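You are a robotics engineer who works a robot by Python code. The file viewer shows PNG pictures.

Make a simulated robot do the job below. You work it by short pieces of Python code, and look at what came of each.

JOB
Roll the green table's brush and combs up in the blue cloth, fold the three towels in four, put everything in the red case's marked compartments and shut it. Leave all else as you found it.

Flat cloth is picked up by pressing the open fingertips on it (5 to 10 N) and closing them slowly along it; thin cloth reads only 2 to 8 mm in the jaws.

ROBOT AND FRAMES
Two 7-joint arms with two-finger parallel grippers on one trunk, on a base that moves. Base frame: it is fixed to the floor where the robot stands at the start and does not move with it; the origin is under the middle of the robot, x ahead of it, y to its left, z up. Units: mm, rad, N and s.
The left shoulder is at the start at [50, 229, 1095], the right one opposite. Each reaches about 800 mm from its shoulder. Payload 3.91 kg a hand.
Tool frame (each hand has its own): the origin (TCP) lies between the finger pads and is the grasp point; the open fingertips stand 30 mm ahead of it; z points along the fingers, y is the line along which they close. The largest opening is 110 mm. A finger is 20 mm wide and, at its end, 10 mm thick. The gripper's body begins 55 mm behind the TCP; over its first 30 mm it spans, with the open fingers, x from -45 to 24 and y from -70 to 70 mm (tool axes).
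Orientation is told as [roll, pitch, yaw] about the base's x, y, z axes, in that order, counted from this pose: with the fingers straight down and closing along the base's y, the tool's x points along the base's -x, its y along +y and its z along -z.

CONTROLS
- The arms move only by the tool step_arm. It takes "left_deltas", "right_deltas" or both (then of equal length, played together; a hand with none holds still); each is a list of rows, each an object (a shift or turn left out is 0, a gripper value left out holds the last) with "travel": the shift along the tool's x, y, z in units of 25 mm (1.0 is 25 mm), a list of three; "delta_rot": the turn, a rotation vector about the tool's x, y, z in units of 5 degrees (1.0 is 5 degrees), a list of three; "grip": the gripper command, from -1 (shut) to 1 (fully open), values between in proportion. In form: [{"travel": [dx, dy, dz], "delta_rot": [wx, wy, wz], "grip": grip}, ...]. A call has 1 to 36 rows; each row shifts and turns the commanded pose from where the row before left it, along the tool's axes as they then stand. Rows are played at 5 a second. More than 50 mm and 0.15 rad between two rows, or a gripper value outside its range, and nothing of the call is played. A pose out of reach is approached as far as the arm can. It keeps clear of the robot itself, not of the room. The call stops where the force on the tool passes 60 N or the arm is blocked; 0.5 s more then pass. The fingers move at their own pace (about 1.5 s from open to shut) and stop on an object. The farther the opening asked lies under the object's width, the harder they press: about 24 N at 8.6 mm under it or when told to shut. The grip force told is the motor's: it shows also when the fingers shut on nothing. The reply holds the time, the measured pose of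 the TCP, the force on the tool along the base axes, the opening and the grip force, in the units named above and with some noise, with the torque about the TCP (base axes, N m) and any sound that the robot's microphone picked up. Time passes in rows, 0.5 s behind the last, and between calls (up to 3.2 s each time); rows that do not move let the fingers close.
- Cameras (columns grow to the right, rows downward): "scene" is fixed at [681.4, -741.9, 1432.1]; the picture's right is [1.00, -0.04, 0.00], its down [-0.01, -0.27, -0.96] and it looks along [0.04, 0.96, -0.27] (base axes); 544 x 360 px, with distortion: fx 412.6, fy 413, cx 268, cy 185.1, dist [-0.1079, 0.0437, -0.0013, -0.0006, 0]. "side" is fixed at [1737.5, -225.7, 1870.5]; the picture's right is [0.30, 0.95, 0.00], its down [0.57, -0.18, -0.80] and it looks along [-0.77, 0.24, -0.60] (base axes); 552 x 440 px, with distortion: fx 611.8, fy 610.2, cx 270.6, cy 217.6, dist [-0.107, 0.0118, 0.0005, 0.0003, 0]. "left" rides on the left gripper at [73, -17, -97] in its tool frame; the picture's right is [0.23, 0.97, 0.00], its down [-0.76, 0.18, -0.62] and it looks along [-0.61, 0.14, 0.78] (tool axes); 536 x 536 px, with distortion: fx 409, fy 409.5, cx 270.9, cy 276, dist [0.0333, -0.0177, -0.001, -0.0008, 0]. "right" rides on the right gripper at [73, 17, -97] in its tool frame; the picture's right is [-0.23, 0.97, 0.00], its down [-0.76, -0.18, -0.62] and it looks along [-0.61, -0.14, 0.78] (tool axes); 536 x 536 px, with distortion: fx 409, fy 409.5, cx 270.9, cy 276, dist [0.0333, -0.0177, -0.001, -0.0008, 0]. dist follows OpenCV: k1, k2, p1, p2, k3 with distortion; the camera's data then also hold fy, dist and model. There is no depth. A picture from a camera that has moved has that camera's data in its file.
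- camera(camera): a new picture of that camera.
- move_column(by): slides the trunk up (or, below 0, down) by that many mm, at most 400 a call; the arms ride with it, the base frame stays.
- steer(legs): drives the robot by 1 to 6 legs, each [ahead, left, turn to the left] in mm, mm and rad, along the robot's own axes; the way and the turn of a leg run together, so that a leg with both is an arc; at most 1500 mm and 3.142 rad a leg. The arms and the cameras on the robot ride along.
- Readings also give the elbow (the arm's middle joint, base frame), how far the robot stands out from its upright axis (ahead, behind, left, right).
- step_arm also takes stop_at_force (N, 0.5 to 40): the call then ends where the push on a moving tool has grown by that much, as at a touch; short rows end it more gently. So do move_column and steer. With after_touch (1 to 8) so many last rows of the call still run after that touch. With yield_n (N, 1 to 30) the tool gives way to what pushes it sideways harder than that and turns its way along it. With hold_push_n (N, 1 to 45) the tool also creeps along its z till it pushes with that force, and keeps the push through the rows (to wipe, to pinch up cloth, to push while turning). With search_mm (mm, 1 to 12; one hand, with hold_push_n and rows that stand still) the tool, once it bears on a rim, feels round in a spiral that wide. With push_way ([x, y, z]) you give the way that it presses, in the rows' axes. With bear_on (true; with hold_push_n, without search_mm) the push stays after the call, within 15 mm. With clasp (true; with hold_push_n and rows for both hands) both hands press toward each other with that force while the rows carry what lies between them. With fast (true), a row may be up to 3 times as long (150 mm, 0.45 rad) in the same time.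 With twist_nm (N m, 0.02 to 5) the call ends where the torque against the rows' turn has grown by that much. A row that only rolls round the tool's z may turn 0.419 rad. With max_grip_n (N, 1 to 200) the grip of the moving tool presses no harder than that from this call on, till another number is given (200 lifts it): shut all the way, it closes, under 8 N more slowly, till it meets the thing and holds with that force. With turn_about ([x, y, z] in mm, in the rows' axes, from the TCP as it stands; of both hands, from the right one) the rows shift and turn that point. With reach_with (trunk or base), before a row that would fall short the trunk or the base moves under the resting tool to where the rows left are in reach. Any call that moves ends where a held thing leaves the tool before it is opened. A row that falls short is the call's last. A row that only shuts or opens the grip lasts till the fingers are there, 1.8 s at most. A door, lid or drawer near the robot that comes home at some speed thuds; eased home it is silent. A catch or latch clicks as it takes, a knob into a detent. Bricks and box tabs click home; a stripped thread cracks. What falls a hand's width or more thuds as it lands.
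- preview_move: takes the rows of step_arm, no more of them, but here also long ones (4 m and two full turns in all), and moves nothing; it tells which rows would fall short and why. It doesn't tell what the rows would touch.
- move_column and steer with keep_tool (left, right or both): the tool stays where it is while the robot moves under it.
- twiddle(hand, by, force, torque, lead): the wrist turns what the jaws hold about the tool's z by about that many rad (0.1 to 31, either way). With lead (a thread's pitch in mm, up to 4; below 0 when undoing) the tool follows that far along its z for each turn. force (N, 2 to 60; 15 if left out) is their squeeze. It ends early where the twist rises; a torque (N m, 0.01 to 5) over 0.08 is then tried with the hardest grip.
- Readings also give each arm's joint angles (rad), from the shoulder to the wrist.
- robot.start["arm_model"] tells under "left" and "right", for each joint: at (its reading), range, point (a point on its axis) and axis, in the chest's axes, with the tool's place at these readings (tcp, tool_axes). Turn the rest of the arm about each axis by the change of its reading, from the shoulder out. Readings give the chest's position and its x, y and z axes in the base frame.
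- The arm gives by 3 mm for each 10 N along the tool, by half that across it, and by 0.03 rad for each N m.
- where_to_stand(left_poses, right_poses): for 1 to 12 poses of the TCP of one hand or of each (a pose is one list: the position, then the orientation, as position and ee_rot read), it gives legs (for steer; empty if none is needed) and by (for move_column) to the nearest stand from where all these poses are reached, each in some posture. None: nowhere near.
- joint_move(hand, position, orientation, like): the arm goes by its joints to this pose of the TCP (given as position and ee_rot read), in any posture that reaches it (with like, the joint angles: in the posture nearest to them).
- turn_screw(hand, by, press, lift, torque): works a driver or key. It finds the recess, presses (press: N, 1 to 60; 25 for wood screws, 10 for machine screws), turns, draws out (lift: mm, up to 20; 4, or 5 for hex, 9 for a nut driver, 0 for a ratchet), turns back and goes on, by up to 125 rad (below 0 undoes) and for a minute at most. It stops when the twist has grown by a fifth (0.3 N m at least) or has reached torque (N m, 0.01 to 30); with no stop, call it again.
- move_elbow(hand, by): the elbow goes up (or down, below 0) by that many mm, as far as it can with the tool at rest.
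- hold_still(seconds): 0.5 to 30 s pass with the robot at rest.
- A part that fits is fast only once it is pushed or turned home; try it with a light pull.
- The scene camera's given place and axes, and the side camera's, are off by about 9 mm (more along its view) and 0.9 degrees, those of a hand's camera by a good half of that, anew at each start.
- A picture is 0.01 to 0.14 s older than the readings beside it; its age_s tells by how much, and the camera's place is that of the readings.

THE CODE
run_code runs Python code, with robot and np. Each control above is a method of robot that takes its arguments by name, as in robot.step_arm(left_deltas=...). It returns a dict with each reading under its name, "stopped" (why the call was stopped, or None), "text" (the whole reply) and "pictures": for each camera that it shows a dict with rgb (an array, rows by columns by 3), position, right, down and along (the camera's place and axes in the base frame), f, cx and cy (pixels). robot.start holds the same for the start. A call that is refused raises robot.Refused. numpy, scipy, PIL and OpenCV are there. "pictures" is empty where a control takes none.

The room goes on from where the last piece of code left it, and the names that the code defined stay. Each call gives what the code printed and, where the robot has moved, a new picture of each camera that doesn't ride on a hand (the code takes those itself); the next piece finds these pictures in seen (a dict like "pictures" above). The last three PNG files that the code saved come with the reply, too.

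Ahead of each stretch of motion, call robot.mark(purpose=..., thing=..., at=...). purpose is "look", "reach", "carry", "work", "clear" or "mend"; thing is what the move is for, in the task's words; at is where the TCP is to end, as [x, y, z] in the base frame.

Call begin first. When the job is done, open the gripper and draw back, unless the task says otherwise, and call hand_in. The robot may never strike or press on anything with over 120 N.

Request:
begin()

```text
The code runs in /workdir/runs/start0.
clock: 0.0
left_position: [410.1, 290.3, 1284.2]
left_ee_rot: [0.002, 0.004, -0.009]
left_wrist_force: [0.0, 0.0, 0.0]
left_torque: [0.0, 0.0, 0.0]
left_opening: 110.0
left_finger_force: 0.1
left_joint angles: [-0.368, 2.564, 0.817, 1.197, -0.731, 1.988, -2.735]
left_elbow: [159.0, 386.1, 1340.1]
right_position: [397.1, -129.4, 1204.3]
right_ee_rot: [-0.007, -0.002, -0.003]
right_wrist_force: [0.0, 0.0, 0.0]
right_torque: [0.0, 0.0, 0.0]
right_opening: 110.0
right_finger_force: 0.1
right_joint angles: [2.595, 0.466, -2.03, 1.525, -0.703, 1.726, -2.231]
right_elbow: [204.9, -352.0, 1334.1]
trunk travel left (down, up): [-315.0, 188.0]
robot x, y, heading: [0.4, -2.3, 0.001]
stands out: [450.0, 300.0, 460.0, 420.0]
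chest position: [0.0, 0.0, 1094.8]
chest axes: [[1.0, 0.0, 0.0], [0.0, 1.0, 0.0], [0.0, 0.0, 1.0]]
at 0 s; pictures: scene, side
```

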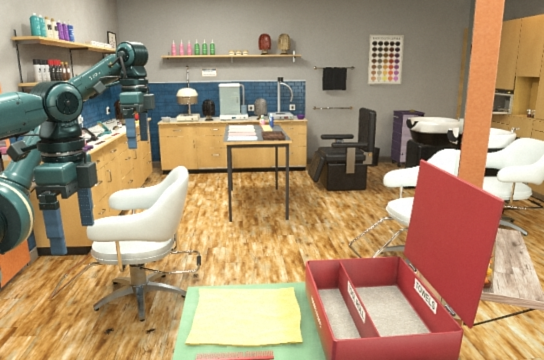

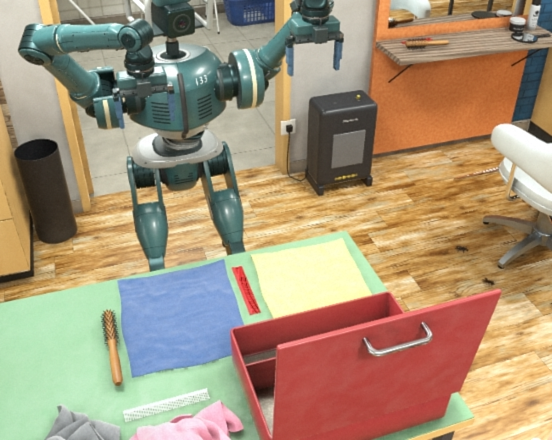

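```python
import numpy as np, cv2, json
from PIL import Image
print(robot.start.keys())
for k,v in robot.start.items():
    if k not in('pictures','text'): print(k,v)
def save(p,name,s=2):
    im=Image.fromarray(p['rgb']); im=im.resize((im.width*s,im.height*s),Image.LANCZOS); im.save(name)
P={}
for c in ['scene','side','left','right']:
    r=robot.camera(camera=c)
    P[c]=r['pictures'][c]
    print(c,{k:v for k,v in P[c].items() if k!='rgb'})
save(P['side'],'side.png');save(P['left'],'left.png');save(P['right'],'right.png')
```

```text
dict_keys(['stopped', 'text', 'clock', 'left_position', 'left_ee_rot', 'left_wrist_force', 'left_torque', 'left_opening', 'left_finger_force', 'left_joint angles', 'left_elbow', 'right_position', 'right_ee_rot', 'right_wrist_force', 'right_torque', 'right_opening', 'right_finger_force', 'right_joint angles', 'right_elbow', 'trunk travel left (down, up)', 'robot x, y, heading', 'stands out', 'chest position', 'chest axes', 'pictures', 'arm_model'])
stopped None
clock 0.0
left_position [410.1, 290.3, 1284.2]
left_ee_rot [0.002, 0.004, -0.009]
left_wrist_force [0.0, 0.0, 0.0]
left_torque [0.0, 0.0, 0.0]
left_opening 110.0
left_finger_force 0.1
left_joint angles [-0.368, 2.564, 0.817, 1.197, -0.731, 1.988, -2.735]
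left_elbow [159.0, 386.1, 1340.1]
right_position [397.1, -129.4, 1204.3]
right_ee_rot [-0.007, -0.002, -0.003]
right_wrist_force [0.0, 0.0, 0.0]
right_torque [0.0, 0.0, 0.0]
right_opening 110.0
right_finger_force 0.1
right_joint angles [2.595, 0.466, -2.03, 1.525, -0.703, 1.726, -2.231]
right_elbow [204.9, -352.0, 1334.1]
trunk travel left (down, up) [-315.0, 188.0]
robot x, y, heading [0.4, -2.3, 0.001]
stands out [450.0, 300.0, 460.0, 420.0]
chest position [0.0, 0.0, 1094.8]
chest axes [[1.0, 0.0, 0.0], [0.0, 1.0, 0.0], [0.0, 0.0, 1.0]]
arm_model {'left': {'at': [-0.36844, 2.56371, 0.81681, 1.1966, -0.73077, 1.98776, -2.73493], 'range': [[-1.15192, 2.96706], [-0.40143, 2.56563], [-2.56563, 2.56563], [0.03491, 2.51327], [-2.86234, 2.86234], [-2.00713, 2.00713], [-3.00197, 3.00197]], 'point': [[50.0, 164.6, 0.0], [50.0, 229.0, 0.0], [78.1, 279.8, 72.7], [159.2, 386.1, 244.7], [239.5, 365.4, 297.0], [410.5, 290.1, 378.9], [410.4, 290.2, 323.9]], 'axis': [[0.0, -1.0, 0.0], [0.9329, 0.0, -0.3602], [-0.3017, -0.5462, -0.7814], [0.5454, 0.5734, -0.6114], [-0.8382, 0.3687, -0.4019], [0.4028, 0.9153, -0.0004], [0.0032, -0.001, 1.0]], 'slides': [False, False, False, False, False, False, False], 'tcp': [409.9, 290.3, 188.9], 'tool_axes': [[-1.0, 0.0079, 0.0032], [0.0079, 1.0, 0.001], [-0.0032, 0.001, -1.0]]}, 'right': {'at': [2.59618, 0.46635, -2.02895, 1.52542, -0.70407, 1.72578, -2.23001], 'range': [[-1.15192, 2.96706], [-0.40143, 2.56563], [-2.56563, 2.56563], [0.03491, 2.51327], [-2.86234, 2.86234], [-2.00713, 2.00713], [-3.00197, 3.00197]], 'point': [[50.0, -164.6, 0.0], [50.0, -229.0, 0.0], [93.1, -270.8, 71.0], [205.4, -352.4, 239.0], [272.5, -287.2, 268.6], [396.5, -128.1, 299.1], [396.6, -128.5, 244.1]], 'axis': [[0.0, -1.0, 0.0], [0.8549, 0.0, -0.5188], [0.4634, -0.4497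, 0.7636], [-0.6636, 0.3951, 0.6353], [0.6078, 0.7798, 0.1499], [-0.7882, 0.6155, -0.0061], [0.0021, -0.0073, -1.0]], 'slides': [False, False, False, False, False, False, False], 'tcp': [396.8, -129.5, 109.2], 'tool_axes': [[-1.0, 0.0037, -0.0021], [0.0037, 1.0, -0.0072], [0.0021, -0.0073, -1.0]]}}
scene {'position': array([ 681.4, -741.9, 1432.1]), 'right': array([ 0.999, -0.045,  0.   ]), 'down': array([-0.012 , -0.2668, -0.9637]), 'along': array([ 0.0433,  0.9627, -0.2671]), 'f': 412.6, 'cx': 268.0, 'cy': 185.1, 'fy': 413.0, 'dist': array([-0.1079,  0.0437, -0.0013, -0.0006,  0.    ]), 'model': 'radial', 'age_s': 0.101}
side {'position': array([1737.5, -225.7, 1870.5]), 'right': array([0.2969, 0.9549, 0.    ]), 'down': array([ 0.5714, -0.1776, -0.8012]), 'along': array([-0.7651,  0.2379, -0.5984]), 'f': 611.8, 'cx': 270.6, 'cy': 217.6, 'fy': 610.2, 'dist': array([-0.107 ,  0.0118,  0.0005,  0.0003,  0.    ]), 'model': 'radial', 'age_s': 0.106}
left {'position': array([ 336.5,  273.9, 1381.9]), 'right': array([-2.200e-01,  9.755e-01,  7.000e-04]), 'down': array([0.765 , 0.172 , 0.6207]), 'along': array([ 0.6054,  0.1371, -0.7841]), 'f': 409.0, 'cx': 270.9, 'cy': 276.0, 'fy': 409.5, 'dist': array([ 0.0333, -0.0177, -0.001 , -0.0008,  0.    ]), 'model': 'radial', 'age_s': 0.115}
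right {'position': array([ 323.2, -110.8, 1301.2]), 'right': array([ 0.2305,  0.9731, -0.0076]), 'down': array([ 0.7597, -0.175 ,  0.6263]), 'along': array([ 0.6081, -0.15  , -0.7795]), 'f': 409.0, 'cx': 270.9, 'cy': 276.0, 'fy': 409.5, 'dist': array([ 0.0333, -0.0177, -0.001 , -0.0008,  0.    ]), 'model': 'radial', 'age_s': 0.111}
at 0 s; pictures: side.png, left.png, right.png
```

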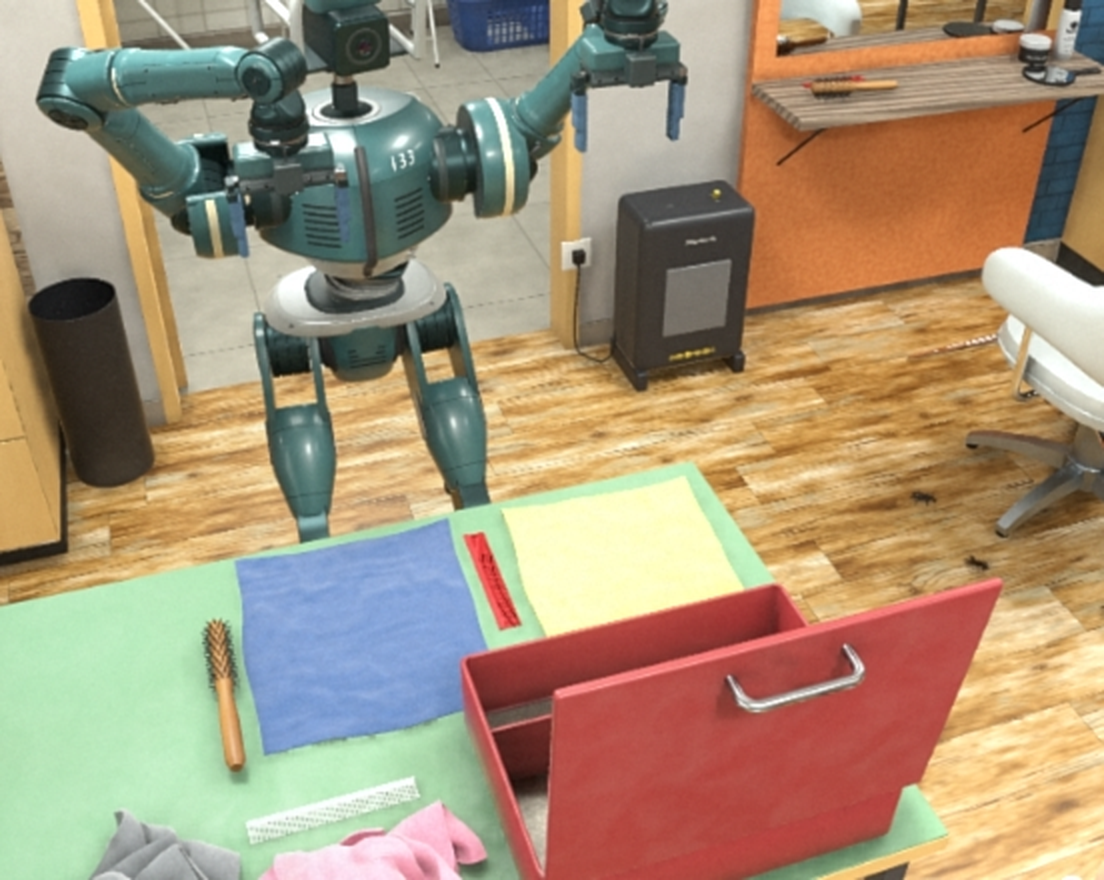

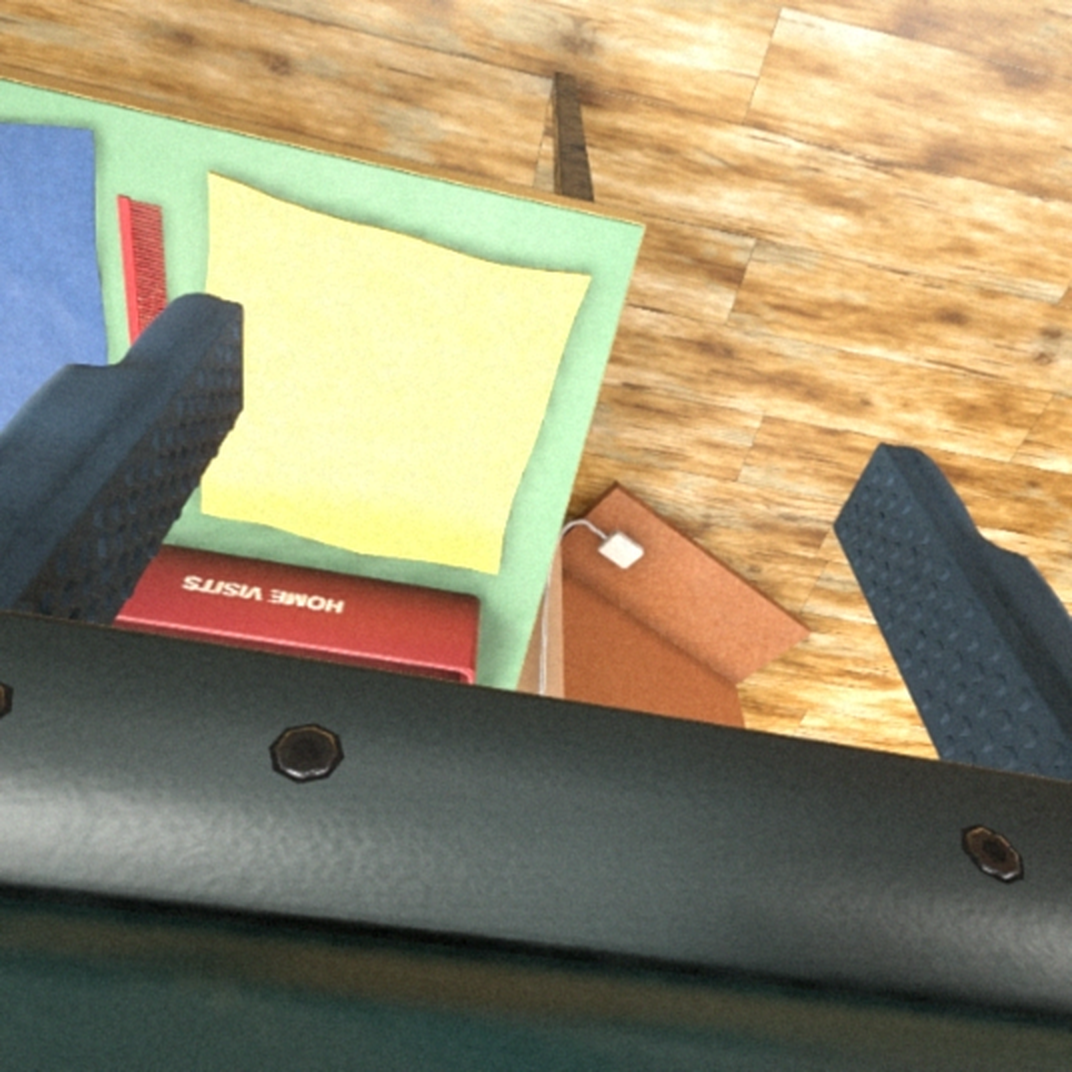

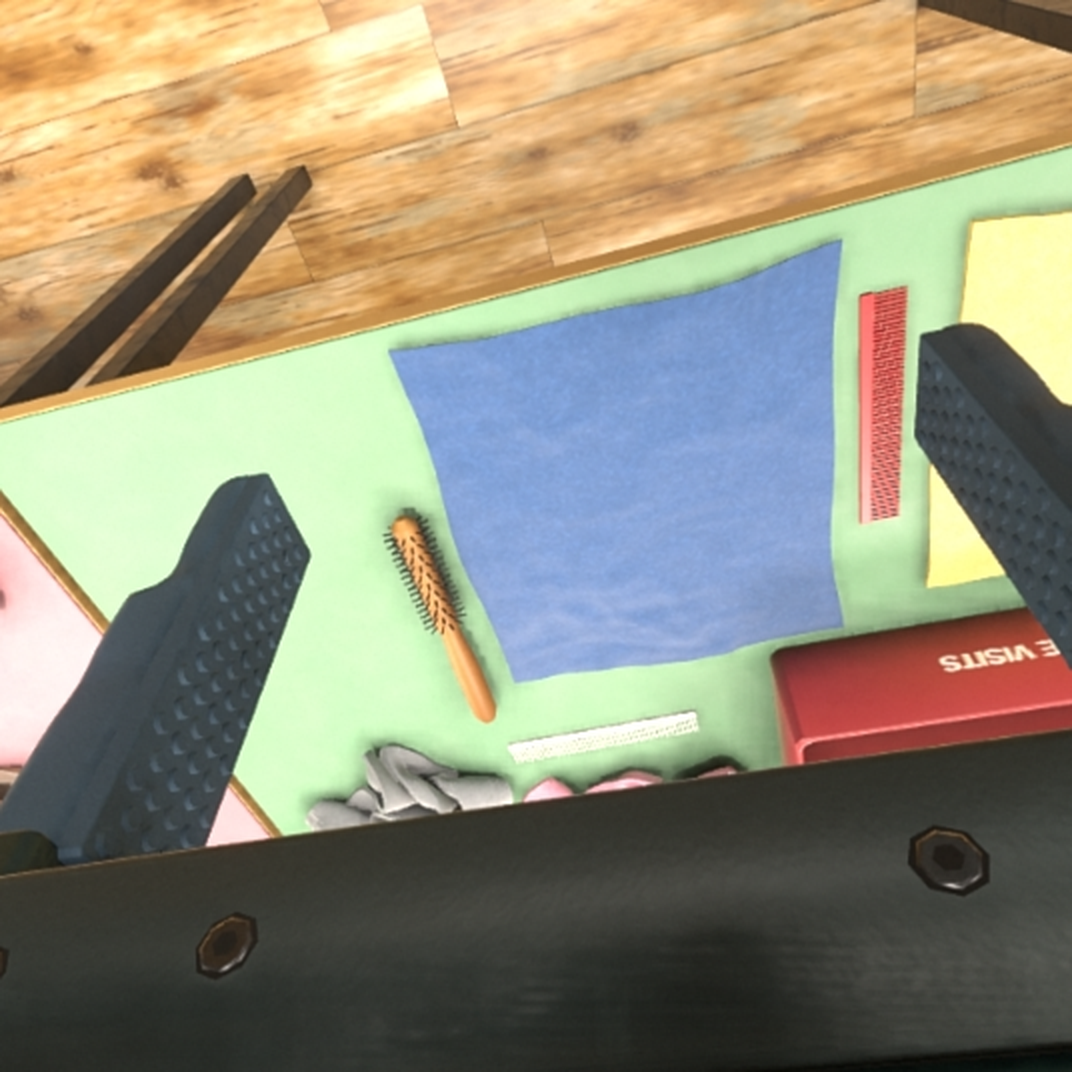

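```python
def ray(p,u,v):
    K=np.array([[p['f'],0,p['cx']],[0,p.get('fy',p['f']),p['cy']],[0,0,1.]])
    x=cv2.undistortPoints(np.array([[[u,v]]],float),K,np.array(p['dist'],float))[0,0]
    d=x[0]*np.array(p['right'])+x[1]*np.array(p['down'])+np.array(p['along'])
    return np.array(p['position'],float),d/np.linalg.norm(d)
def onz(p,u,v,z):
    o,d=ray(p,u,v); return o+d*(z-o[2])/d[2]
def tri(*obs):
    A=np.zeros((3,3));b=np.zeros(3);rs=[]
    for p,u,v in obs:
        o,d=ray(p,u,v);M=np.eye(3)-np.outer(d,d);A+=M;b+=M@o;rs.append((o,M))
    X=np.linalg.solve(A,b)
    return X.round(1),[round(float(np.linalg.norm(M@(X-o))),1) for o,M in rs]
def proj(p,X):
    X=np.atleast_2d(np.array(X,float))-np.array(p['position'])
    R=np.array([p['right'],p['down'],p['along']]);c=X@R.T
    x=c[:,0]/c[:,2];y=c[:,1]/c[:,2];k1,k2,p1,p2,k3=p['dist'];r2=x*x+y*y
    f=1+k1*r2+k2*r2**2+k3*r2**3
    xd=x*f+2*p1*x*y+p2*(r2+2*x*x);yd=y*f+p1*(r2+2*y*y)+2*p2*x*y
    return np.stack([p['f']*xd+p['cx'],p.get('fy',p['f'])*yd+p['cy']],1)
def crop(p,box,name,s=4):
    im=Image.fromarray(p['rgb']).crop(box); im=im.resize((im.width*s,im.height*s),Image.LANCZOS); im.save(name)
h=lambda u,v:((u-0.5)/2,(v-0.5)/2)
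S,Lc,Rc,Sc=P['side'],P['left'],P['right'],P['scene']
print('blue near-left',tri((S,*h(450,519)),(Lc,*h(92,129)),(Rc,*h(842,239))))
print('blue near-right',tri((S,*h(236,560)),(Rc,*h(389,351))))
print('blue far-right',tri((S,*h(265,754)),(Rc,*h(514,682))))
print('yellow near-right',tri((S,*h(502,508)),(Lc,*h(209,171)),(Rc,*h(972,221)),(Sc,198,289)))
print('yellow near-left',tri((S,*h(686,476)),(Lc,*h(590,274)),(Sc,199,289)))
print('yellow near-left',tri((S,*h(686,476)),(Lc,*h(590,274))))
print('table corner',tri((S,*h(692,463)),(Lc,*h(644,226))),tri((S,*h(692,463)),(Lc,*h(644,226)),(Sc,187,287)))
print('comb',tri((S,*h(465,535)),(Lc,*h(119,196)),(Rc,*h(861,294))))
print('white comb',tri((S,*h(415,778)),(Rc,*h(696,712))),tri((S,*h(247,823)),(Rc,*h(508,746))))
crop(Sc,(160,140,544,360),'a.png',3)
```

```text
blue near-left (array([516.2,  22.9, 804.8]), [2.9, 3.8, 4.0])
blue near-right (array([ 522.2, -260.1,  812.5]), [2.1, 2.1])
blue far-right (array([ 843.8, -262.8,  809.5]), [0.7, 0.7])
yellow near-right (array([529.6, 104.2, 868.7]), [41.9, 28.4, 40.6, 76.2])
yellow near-left (array([527.9, 355.8, 809.2]), [4.5, 3.8, 2.8])
yellow near-left (array([529.9, 355.7, 809.4]), [3.8, 3.8])
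table corner (array([492.9, 383.2, 798.7]), [2.0, 2.0]) (array([489.7, 383.3, 799.7]), [3.7, 3.2, 4.9])
comb (array([553.6,  34.5, 804.3]), [2.5, 2.9, 3.7])
white comb (array([ 920.9, -112.3,  808.2]), [0.4, 0.4]) (array([ 928.7, -291.7,  809.6]), [0.2, 0.2])
at 0 s; pictures: a.png
```

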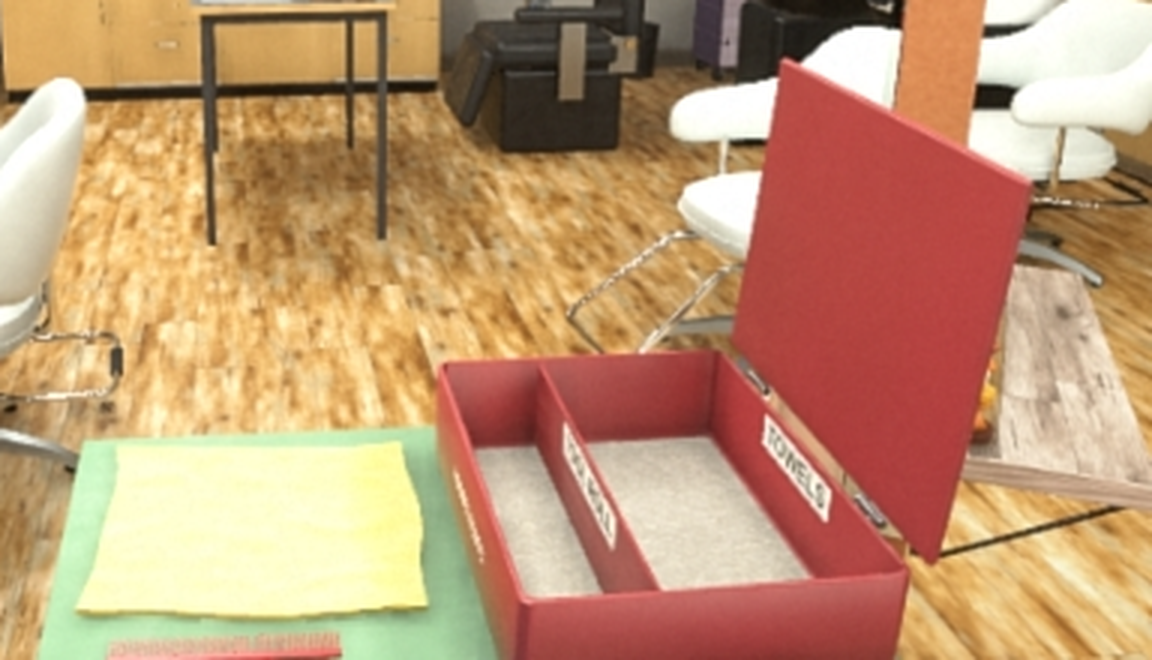

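```python
from PIL import ImageDraw
def ortho(p,z,xr=(400,1250),yr=(-700,450),s=1.0,name=None,grid=50):
    # picture: up = +x, left = +y
    xs=np.arange(xr[1],xr[0],-1/s);ys=np.arange(yr[1],yr[0],-1/s)
    X,Y=np.meshgrid(xs,ys,indexing='ij')
    pts=np.stack([X.ravel(),Y.ravel(),np.full(X.size,z)],1)
    uv=proj(p,pts).astype(np.float32)
    c=(pts-p['position'])@np.array([p['right'],p['down'],p['along']]).T
    bad=(c[:,2]<=0)|(np.hypot(c[:,0],c[:,1])>1.15*c[:,2])
    uv[bad]=-10
    img=cv2.remap(p['rgb'],uv[:,0].reshape(X.shape),uv[:,1].reshape(X.shape),cv2.INTER_CUBIC)
    if name:
        im=Image.fromarray(img);d=ImageDraw.Draw(im,'RGBA')
        for x in range(int(np.ceil(xr[0]/grid))*grid,int(xr[1]),grid):
            v=(xr[1]-x)*s;d.line([(0,v),(im.width,v)],fill=(0,0,0,70 if x%100==0 else 35));d.text((2,v-11),str(x),fill=(255,0,255,255))
        for y in range(int(np.ceil(yr[0]/grid))*grid,int(yr[1]),grid):
            u=(yr[1]-y)*s;d.line([(u,0),(u,im.height)],fill=(0,0,0,70 if y%100==0 else 35));d.text((u+2,2),str(y),fill=(255,0,255,255))
        im.save(name)
    return img
ortho(S,805,name='o1.png');ortho(Rc,805,name='o2.png');ortho(Lc,805,name='o3.png')
c3=lambda u,v:(160+(u-1)/3,140+(v-1)/3)
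print('case near-right top',tri((S,*h(461,660)),(Sc,*c3(522,600)),(Rc,*h(797,745))))
print('case near-left top',tri((S,*h(779,584)),(Sc,*c3(441,364)),(Lc,*h(474,672))))
print('lid left top',tri((S,*h(1001,579)),(Sc,*c3(785,59))))
print('lid right top',tri((S,*h(555,692)),(Sc,*c3(1031,183))))
for n,uv in dict(farleft=(720,351),farright=(906,568),divleft=(541,364),divright=(657,590),nl=(441,364),nr=(522,600)).items(): print(n,onz(Sc,*c3(*uv),915).round())
```

```text
case near-right top (array([852.5, -40.5, 906.4]), [5.6, 6.4, 2.8])
case near-left top (array([845.3, 333.4, 902.1]), [4.6, 4.8, 3.6])
lid left top (array([1161.7,  346.8, 1193.9]), [5.8, 5.8])
lid right top (array([1168.1,  -36.5, 1195.5]), [5.1, 5.1])
farleft [1113.  325.  915.]
farright [1123.  -33.  915.]
divleft [933. 309. 915.]
divright [939. -42. 915.]
nl [838. 314. 915.]
nr [845. -47. 915.]
at 0 s; pictures: o1.png, o2.png, o3.png
```

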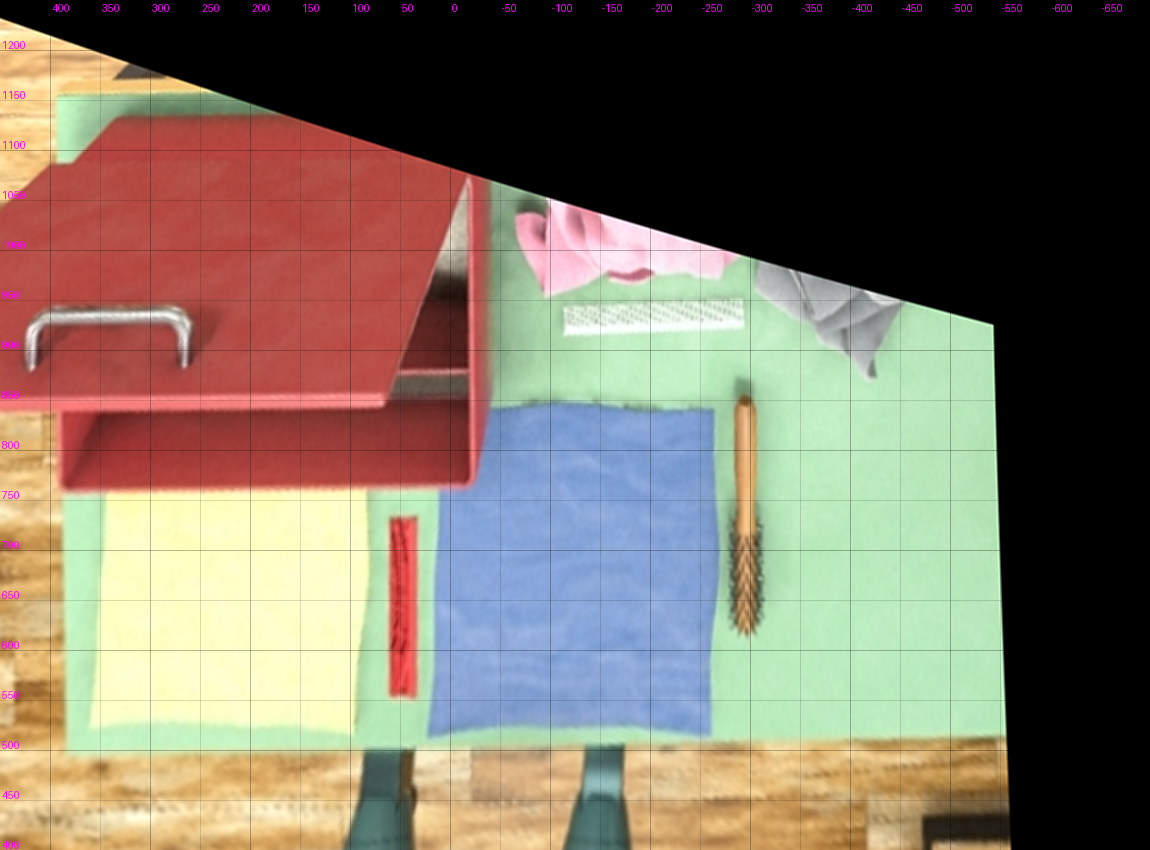

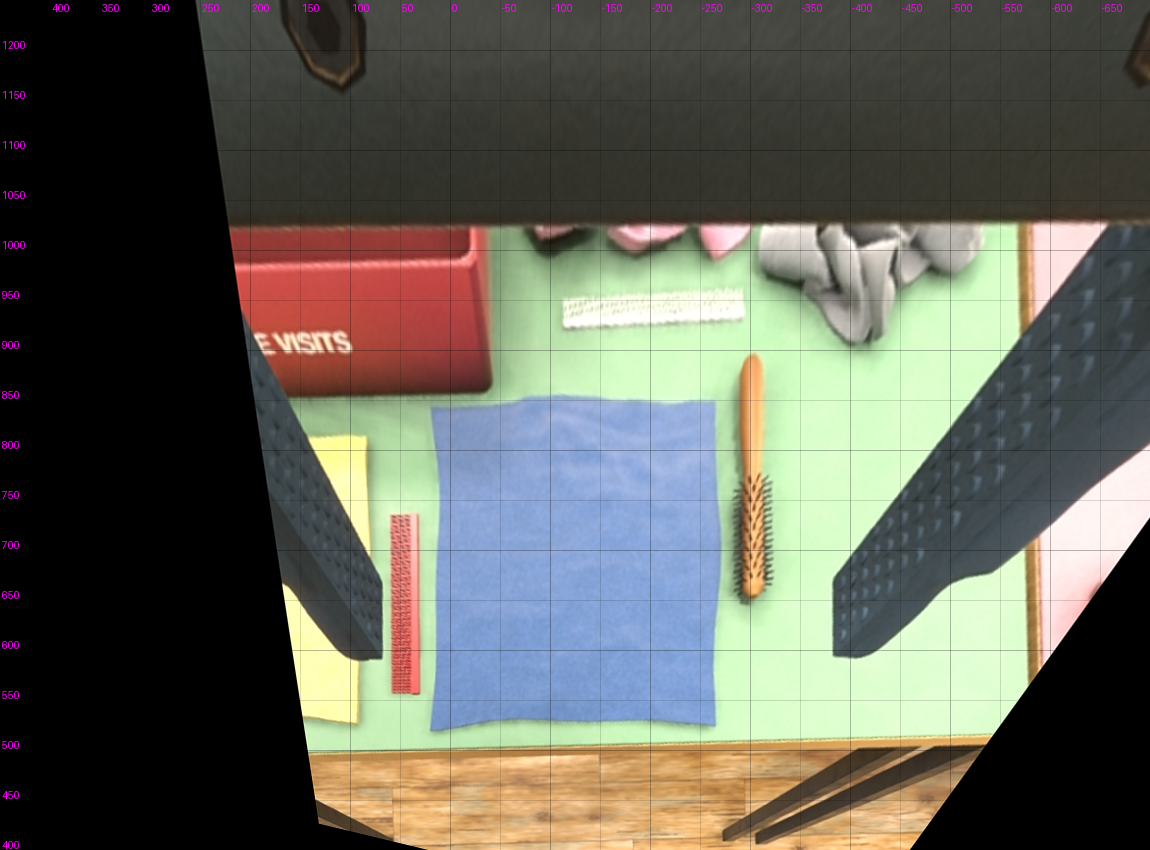

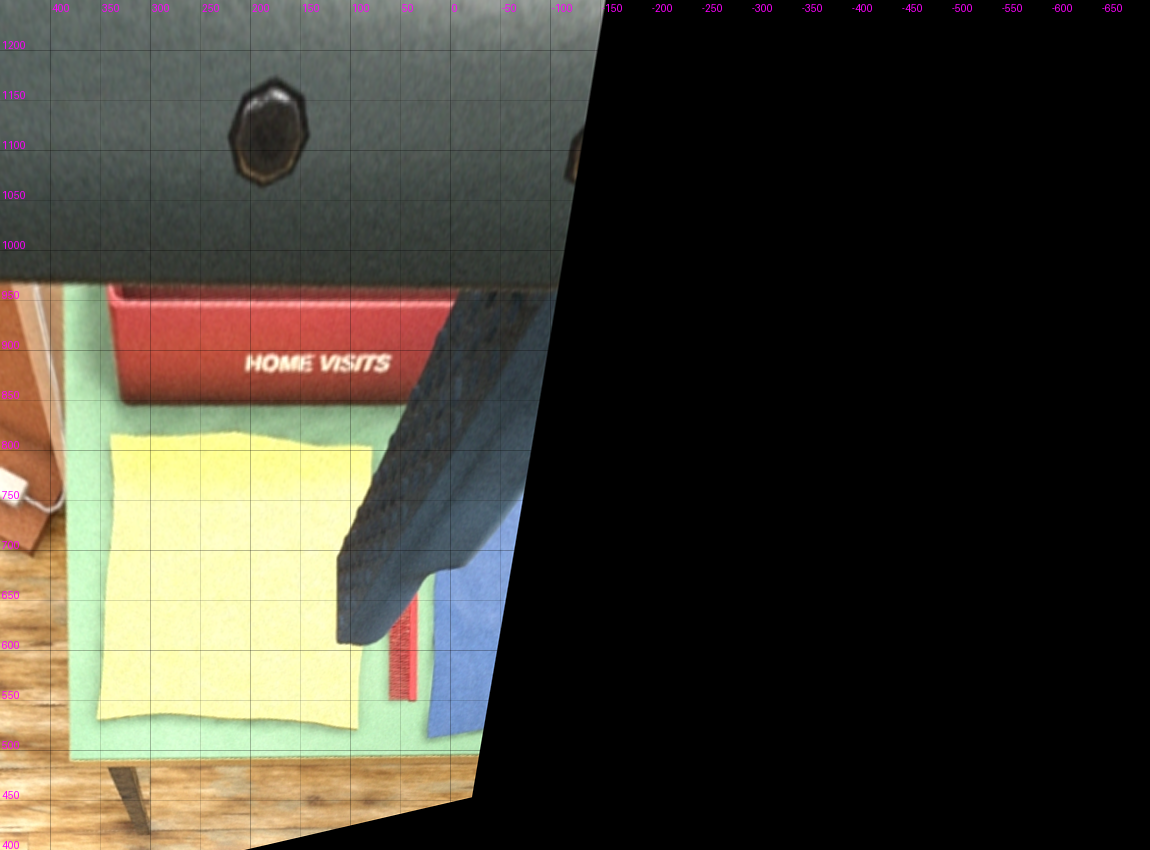

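```python
from scipy.spatial.transform import Rotation as Rot, Slerp
R0=np.diag([-1.,1,-1])
def RofE(e): return Rot.from_euler('xyz',e).as_matrix()@R0
def EofR(R): return Rot.from_matrix(R@R0.T).as_euler('xyz')
AM=robot.start['arm_model']
def fk(hand,q,full=False):
    m=AM[hand];R=np.eye(3);t=np.zeros(3);pts=[];axs=[]
    for i in range(7):
        a=np.array(m['axis'][i]);a=a/np.linalg.norm(a);p=np.array(m['point'][i])
        pts.append(R@p+t);axs.append(R@a)
        Ri=Rot.from_rotvec(a*(q[i]-m['at'][i])).as_matrix()
        t=R@(p-Ri@p)+t;R=R@Ri
    T=R@np.array(m['tcp'])+t;RT=R@np.array(m['tool_axes']).T
    return (T,RT,np.array(pts),np.array(axs)) if full else (T,RT)
for hnd in AM:
    p=np.array(AM[hnd]['point']);print(hnd,np.linalg.norm(p[3]-p[1]),np.linalg.norm(p[5]-p[3]),np.linalg.norm(np.array(AM[hnd]['tcp'])-p[5]))
print(RofE(robot.start['left_ee_rot']).round(3))
# body outline from side camera
for z in (600,700,750,800,850,900,1000,1095): print(z,(proj(S,[[0,0,z],[100,0,z],[200,0,z]])*2).round().tolist())
d=np.radians
for lp,rp in [([[700,100,835,0,0,0]],[[700,-300,835,0,0,0]]),(None,[[940,-200,835,0,0,0]]),([[1040,200,900,0,0,0]],None),([[1040,200,900,0,-0.5,0]],None),([[1100,-200,850,0,0,0]],None)]:
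    kw={}
    if lp: kw['left_poses']=lp
    if rp: kw['right_poses']=rp
    r=robot.where_to_stand(**kw);print(kw,r['text'] if isinstance(r,dict) and 'text' in r else r)
crop(S,(100,100,300,290),'a.png',5)
```

```text
left 310.61735302458555 300.6282255544213 190.00105262866305
right 310.6408215286587 300.7352822666473 189.90539750096627
[[-1.     0.009 -0.004]
 [ 0.009  1.     0.002]
 [ 0.004  0.002 -1.   ]]
600 [[370.0, 427.0], [381.0, 460.0], [393.0, 496.0]]
700 [[365.0, 380.0], [377.0, 412.0], [389.0, 447.0]]
750 [[363.0, 355.0], [374.0, 387.0], [386.0, 422.0]]
800 [[360.0, 330.0], [372.0, 361.0], [384.0, 396.0]]
850 [[358.0, 304.0], [369.0, 335.0], [381.0, 368.0]]
900 [[355.0, 277.0], [366.0, 308.0], [379.0, 340.0]]
1000 [[349.0, 222.0], [361.0, 250.0], [373.0, 282.0]]
1095 [[344.0, 166.0], [356.0, 193.0], [368.0, 222.0]]
{'left_poses': [[700, 100, 835, 0, 0, 0]], 'right_poses': [[700, -300, 835, 0, 0, 0]]} legs: [[225.0, 0.0, 0.0]]
by: 0.0
{'right_poses': [[940, -200, 835, 0, 0, 0]]} legs: [[300.0, 0.0, 0.0], [0.0, 0.0, 0.524]]
by: 0.0
{'left_poses': [[1040, 200, 900, 0, 0, 0]]} legs: [[825.0, 600.0, 0.0], [0.0, 0.0, -1.047]]
by: 0.0
{'left_poses': [[1040, 200, 900, 0, -0.5, 0]]} legs: [[300.0, 0.0, 0.0], [0.0, 0.0, -0.524]]
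by: 0.0
{'left_poses': [[1100, -200, 850, 0, 0, 0]]} legs: [[300.0, -150.0, 0.0], [0.0, 0.0, -1.571]]
by: 0.0
at 0 s; pictures: scene, side, a.png
```

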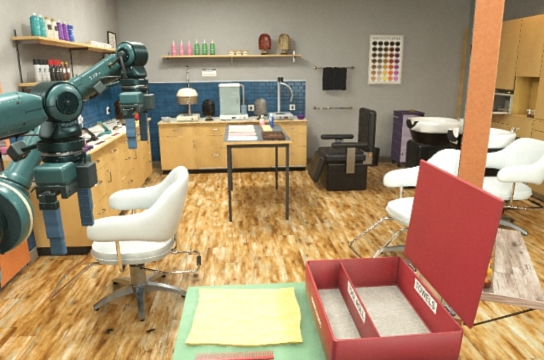

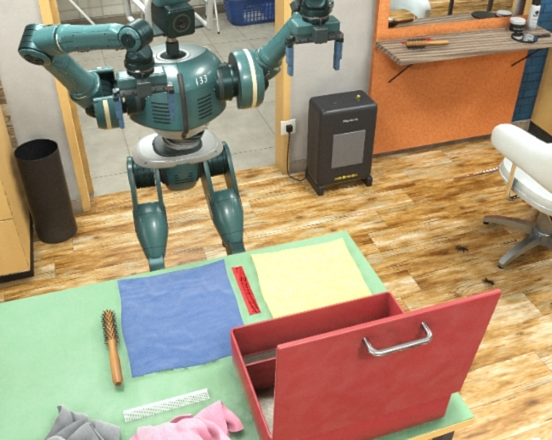

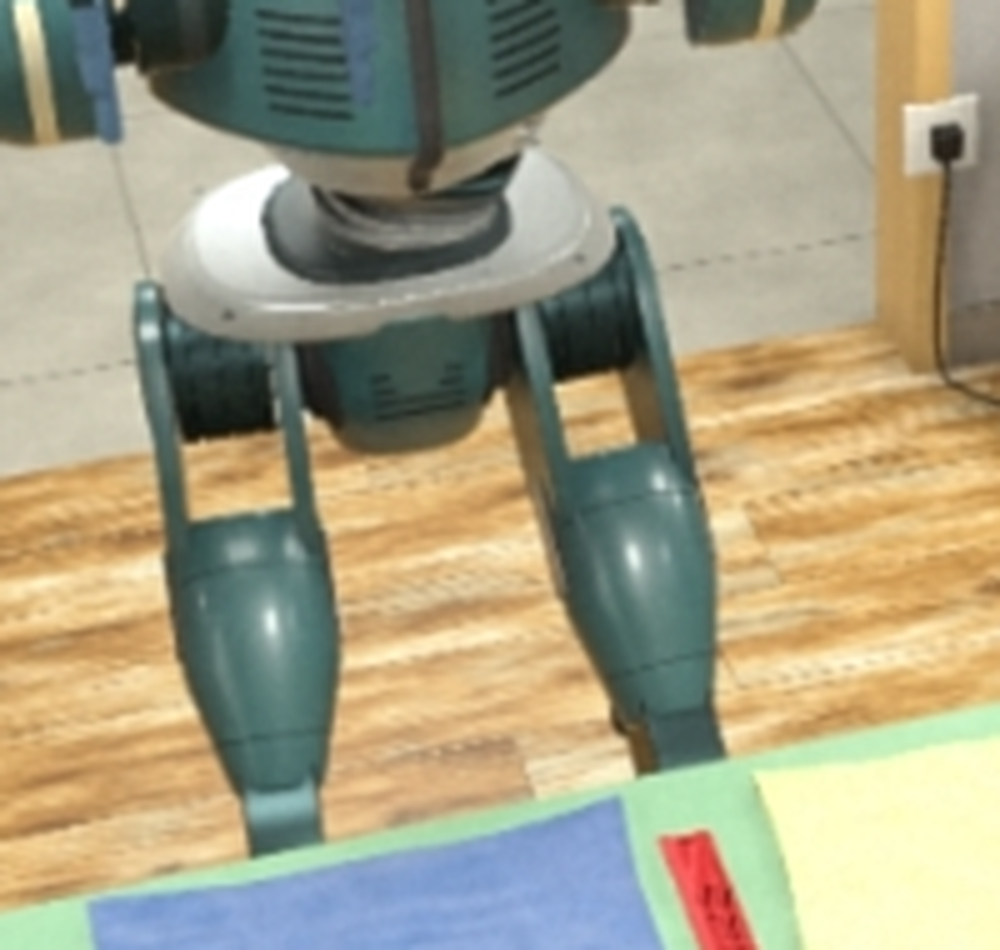

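```python
from scipy.interpolate import CubicSpline, PchipInterpolator
def Rt(yaw=0,fwd=0,side=0):
    """tool down, yawed (deg); then leaned so the tip points forward (+x) by fwd, to the left (+y) by side"""
    return Rot.from_euler('x',side,degrees=True).as_matrix()@Rot.from_euler('y',-fwd,degrees=True).as_matrix()@Rot.from_euler('z',yaw,degrees=True).as_matrix()@R0
def ik(hand,p,R,q0,base,it=150,rest=None):
    # base=(x,y,heading,chest z)
    Rb=Rot.from_euler('z',base[2]).as_matrix();pc=Rb.T@(np.array(p,float)-[base[0],base[1],base[3]]);Rc_=Rb.T@R
    lo,hi=np.array(AM[hand]['range']).T;q=np.array(q0,float);mid=(lo+hi)/2
    for k in range(it):
        T,RT,pts,axs=fk(hand,q,True)
        e=np.r_[(pc-T)/300,Rot.from_matrix(Rc_@RT.T).as_rotvec()]
        J=np.vstack([np.cross(axs,T-pts).T/300,axs.T])
        Jp=J.T@np.linalg.inv(J@J.T+1e-3*np.eye(6))
        u=(q-mid)/((hi-lo)/2);g=-0.25*u**5
        if pts[3][2]<-120: g=g+0.3*np.r_[np.cross(axs[:3],pts[3]-pts[:3])[:,2]/300,0,0,0,0]
        dq=Jp@e+(np.eye(7)-np.linalg.pinv(J)@J)@g*(k<it-15)
        dq*=min(1,0.3/np.abs(dq).max());q=np.clip(q+dq,lo+0.01,hi-0.01)
    T,RT,pts,axs=fk(hand,q,True)
    return q,np.linalg.norm(pc-T),np.degrees(Rot.from_matrix(Rc_@RT.T).magnitude()),(Rb@pts[3]+[base[0],base[1],base[3]])
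def chain(hand,poses,q,base,it=40):
    for p,R in poses:
        q,e,a,el=ik(hand,p,R,q,base,it);print(hand,np.round(p),np.round(np.degrees(EofR(R))),'q',q.round(2),'err %.1f %.1f'%(e,a),'elbow',el.round())
    return q
np.set_printoptions(suppress=True,linewidth=160)
B=(310,-110,0,1095)
qr=robot.start['right_joint angles'];ql=robot.start['left_joint angles']
print('right');chain('right',[([815,-298,950],Rt(0)),([815,-298,835],Rt(0)),([700,-200,900],Rt(-45)),([700,-200,840],Rt(-90)),([940,-220,835],Rt(-90)),([830,-230,835],Rt(0,20)),([700,-230,950],Rt(0,0)),([535,-230,835],Rt(0)),([535,-230,835],Rt(-90)),([700,-230,850],Rt(-90,60)),([700,-230,850],Rt(-90,-30))],qr,B)
print('left, present branch');chain('left',[([644,47,950],Rt(0)),([644,47,835],Rt(0)),([700,-120,835],Rt(90)),([830,-10,835],Rt(0,20))],ql,B)
print('left, normal branch');chain('left',[([644,47,950],Rt(0)),([644,47,835],Rt(0)),([700,-120,835],Rt(90)),([830,-10,835],Rt(0,20)),([535,-10,835],Rt(0)),([535,-10,835],Rt(90)),([700,-10,850],Rt(90,60)),([700,-10,850],Rt(90,-30))],[2.0,0.6,-2,1.5,-0.7,1.7,-2.2],B)
```

```text
right
right [ 815 -298  950] [0. 0. 0.] q [ 1.8   0.67 -1.76  1.57 -1.39  1.52 -2.26] err 0.0 0.0 elbow [ 609. -517. 1150.]
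right [ 815 -298  835] [0. 0. 0.] q [ 1.52  0.67 -1.72  1.56 -1.61  1.39 -2.25] err 0.0 0.0 elbow [ 615. -516. 1080.]
right [ 700 -200  900] [  0.   0. -45.] q [ 1.71  0.57 -1.74  1.98 -1.5   1.44 -0.96] err 0.0 0.0 elbow [ 630. -490. 1128.]
right [ 700 -200  840] [  0.   0. -90.] q [ 1.56  0.56 -1.77  1.96 -1.66  1.38 -0.16] err 0.0 0.0 elbow [ 633. -487. 1088.]
right [ 940 -220  835] [  0.   0. -90.] q [ 1.47  0.08 -1.65  0.58 -1.55  1.44 -1.07] err 0.0 0.0 elbow [ 669. -345. 1063.]
right [ 830 -230  835] [  0. -20.   0.] q [ 1.54  0.57 -1.78  1.72 -1.98  1.22 -1.88] err 0.0 0.0 elbow [ 631. -490. 1081.]
right [ 700 -230  950] [0. 0. 0.] q [ 1.83  0.67 -1.72  2.01 -1.38  1.5  -1.82] err 0.0 0.0 elbow [ 608. -516. 1158.]
right [ 535 -230  835] [0. 0. 0.] q [ 1.51  0.67 -1.86  2.5  -1.87  1.43 -1.24] err 14.1 2.4 elbow [ 614. -516. 1074.]
right [ 535 -230  835] [  0.   0. -90.] q [ 1.46  0.68 -1.82  2.5  -1.88  1.46  0.32] err 14.0 2.4 elbow [ 611. -519. 1063.]
right [ 700 -230  850] [ 60.  -0. -90.] q [ 1.83  0.25 -2.51  2.41 -2.85  1.63  0.97] err 2.6 0.8 elbow [ 657. -405. 1157.]
right [ 700 -230  850] [-30.   0. -90.] q [ 1.62  0.5  -1.9   1.59 -1.07  1.54 -0.58] err 0.0 0.0 elbow [ 640. -472. 1103.]
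left, present branch
left [644  47 950] [0. 0. 0.] q [-0.8   2.45  0.89  2.26 -1.17  1.13 -1.87] err 0.0 0.0 elbow [ 546.  305. 1260.]
left [644  47 835] [0. 0. 0.] q [-1.07  2.55  0.74  2.24 -1.55  0.91 -1.67] err 0.0 0.0 elbow [ 600.  281. 1209.]
left [ 700 -120  835] [ 0.  0. 90.] q [-1.14  2.56  1.09  1.89 -1.44  1.06  0.01] err 161.2 23.8 elbow [ 608.  276. 1198.]
left [830 -10 835] [  0. -20.   0.] q [-1.14  2.56  0.91  1.75 -1.76  0.9  -1.71] err 103.0 12.9 elbow [ 608.  277. 1195.]
left, normal branch
left [644  47 950] [0. 0. 0.] q [ 1.89  0.84 -1.75  2.26 -1.37  1.49 -1.75] err 0.0 0.0 elbow [ 570.  338. 1162.]
left [644  47 835] [0. 0. 0.] q [ 1.51  0.84 -1.77  2.24 -1.76  1.41 -1.72] err 0.0 0.0 elbow [ 581.  336. 1078.]
left [ 700 -120  835] [ 0.  0. 90.] q [ 1.54  0.24 -1.76  1.75 -1.64  1.39 -0.05] err 0.0 0.0 elbow [ 666.  173. 1082.]
left [830 -10 835] [  0. -20.   0.] q [ 1.56  0.51 -1.81  1.7  -1.96  1.22 -1.84] err 0.0 0.0 elbow [ 640.  254. 1086.]
left [535 -10 835] [0. 0. 0.] q [ 1.52  0.57 -1.86  2.5  -1.85  1.42 -1.18] err 1.5 0.2 elbow [ 630.  271. 1075.]
left [535 -10 835] [ 0.  0. 90.] q [ 1.49  0.58 -1.84  2.5  -1.86  1.44  0.39] err 1.6 0.3 elbow [ 629.  272. 1069.]
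left [700 -10 850] [-60.  -0.  90.] q [ 1.79  0.22 -2.44  2.38 -2.82  1.66  0.93] err 0.0 0.0 elbow [ 661.  174. 1146.]
left [700 -10 850] [30.  0. 90.] q [ 1.61  0.45 -1.88  1.57 -1.07  1.54 -0.55] err 0.0 0.0 elbow [ 647.  238. 1100.]
at 0 s; pictures: none, as the robot has not moved
```

```python
ST={}
def upd(r,show=True):
    for k,v in r.items():
        if k not in('pictures','text'): ST[k]=v
    if show:
        print('t',r.get('clock'),'stopped:',r.get('stopped'),'base',r.get('robot x, y, heading'),'chest z',ST['chest position'][2])
        for hnd in('left','right'):
            print(' ',hnd,r[hnd+'_position'],np.degrees(r[hnd+'_ee_rot']).round(1),'F',r[hnd+'_wrist_force'],'open',r[hnd+'_opening'],'grip',r[hnd+'_finger_force'],'q',np.round(r[hnd+'_joint angles'],2))
        extra={k:v for k,v in r.items() if k not in robot.start}
        if extra: print('  extra',extra)
    return r
upd(robot.start,False)
def pic(c):
    P[c]=robot.camera(camera=c)['pictures'][c];return P[c]
robot.mark(purpose='reach',thing='combs on the green table',at=[702,-248,1204])
r=upd(robot.steer(legs=[[305,-119,0]]));print(r['text'])
R1=pic('right');L1=pic('left');save(R1,'right.png');save(L1,'left.png');ortho(R1,805,xr=(480,1250),yr=(-700,150),s=1.3,name='o1.png')
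```

```text
t 2.5 stopped: None base [303.4, -116.3, -0.003] chest z 1095.0
  left [711.1, 170.9, 1283.9] [ 0.1  0.2 -0.7] F [-0.1, 0.3, -0.1] open 110.0 grip 0.1 q [-0.37  2.56  0.82  1.2  -0.73  1.99 -2.74]
  right [696.3, -248.7, 1204.0] [-0.4 -0.1 -0.5] F [0.0, -0.2, -0.2] open 110.0 grip 0.1 q [ 2.6   0.47 -2.03  1.52 -0.7   1.73 -2.23]
clock: 2.5
left_position: [711.1, 170.9, 1283.9]
left_ee_rot: [0.002, 0.003, -0.012]
left_wrist_force: [-0.1, 0.3, -0.1]
left_torque: [-0.04, -0.02, 0.0]
left_opening: 110.0
left_finger_force: 0.1
left_joint angles: [-0.368, 2.564, 0.817, 1.197, -0.731, 1.988, -2.735]
left_elbow: [461.0, 268.1, 1339.8]
right_position: [696.3, -248.7, 1204.0]
right_ee_rot: [-0.007, -0.002, -0.009]
right_wrist_force: [0.0, -0.2, -0.2]
right_torque: [0.02, 0.0, 0.0]
right_opening: 110.0
right_finger_force: 0.1
right_joint angles: [2.595, 0.466, -2.03, 1.525, -0.703, 1.726, -2.231]
right_elbow: [504.1, -471.1, 1334.2]
trunk travel left (down, up): [-315.0, 188.0]
robot x, y, heading: [303.4, -116.3, -0.003]
stands out: [450.0, 300.0, 460.0, 420.0]
chest position: [300.0, -117.4, 1095.0]
chest axes: [[1.0, -0.0048, -0.0003], [0.0048, 1.0, 0.0002], [0.0003, -0.0002, 1.0]]
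at 2 s; pictures: scene, side, right.png, left.png, o1.png
```

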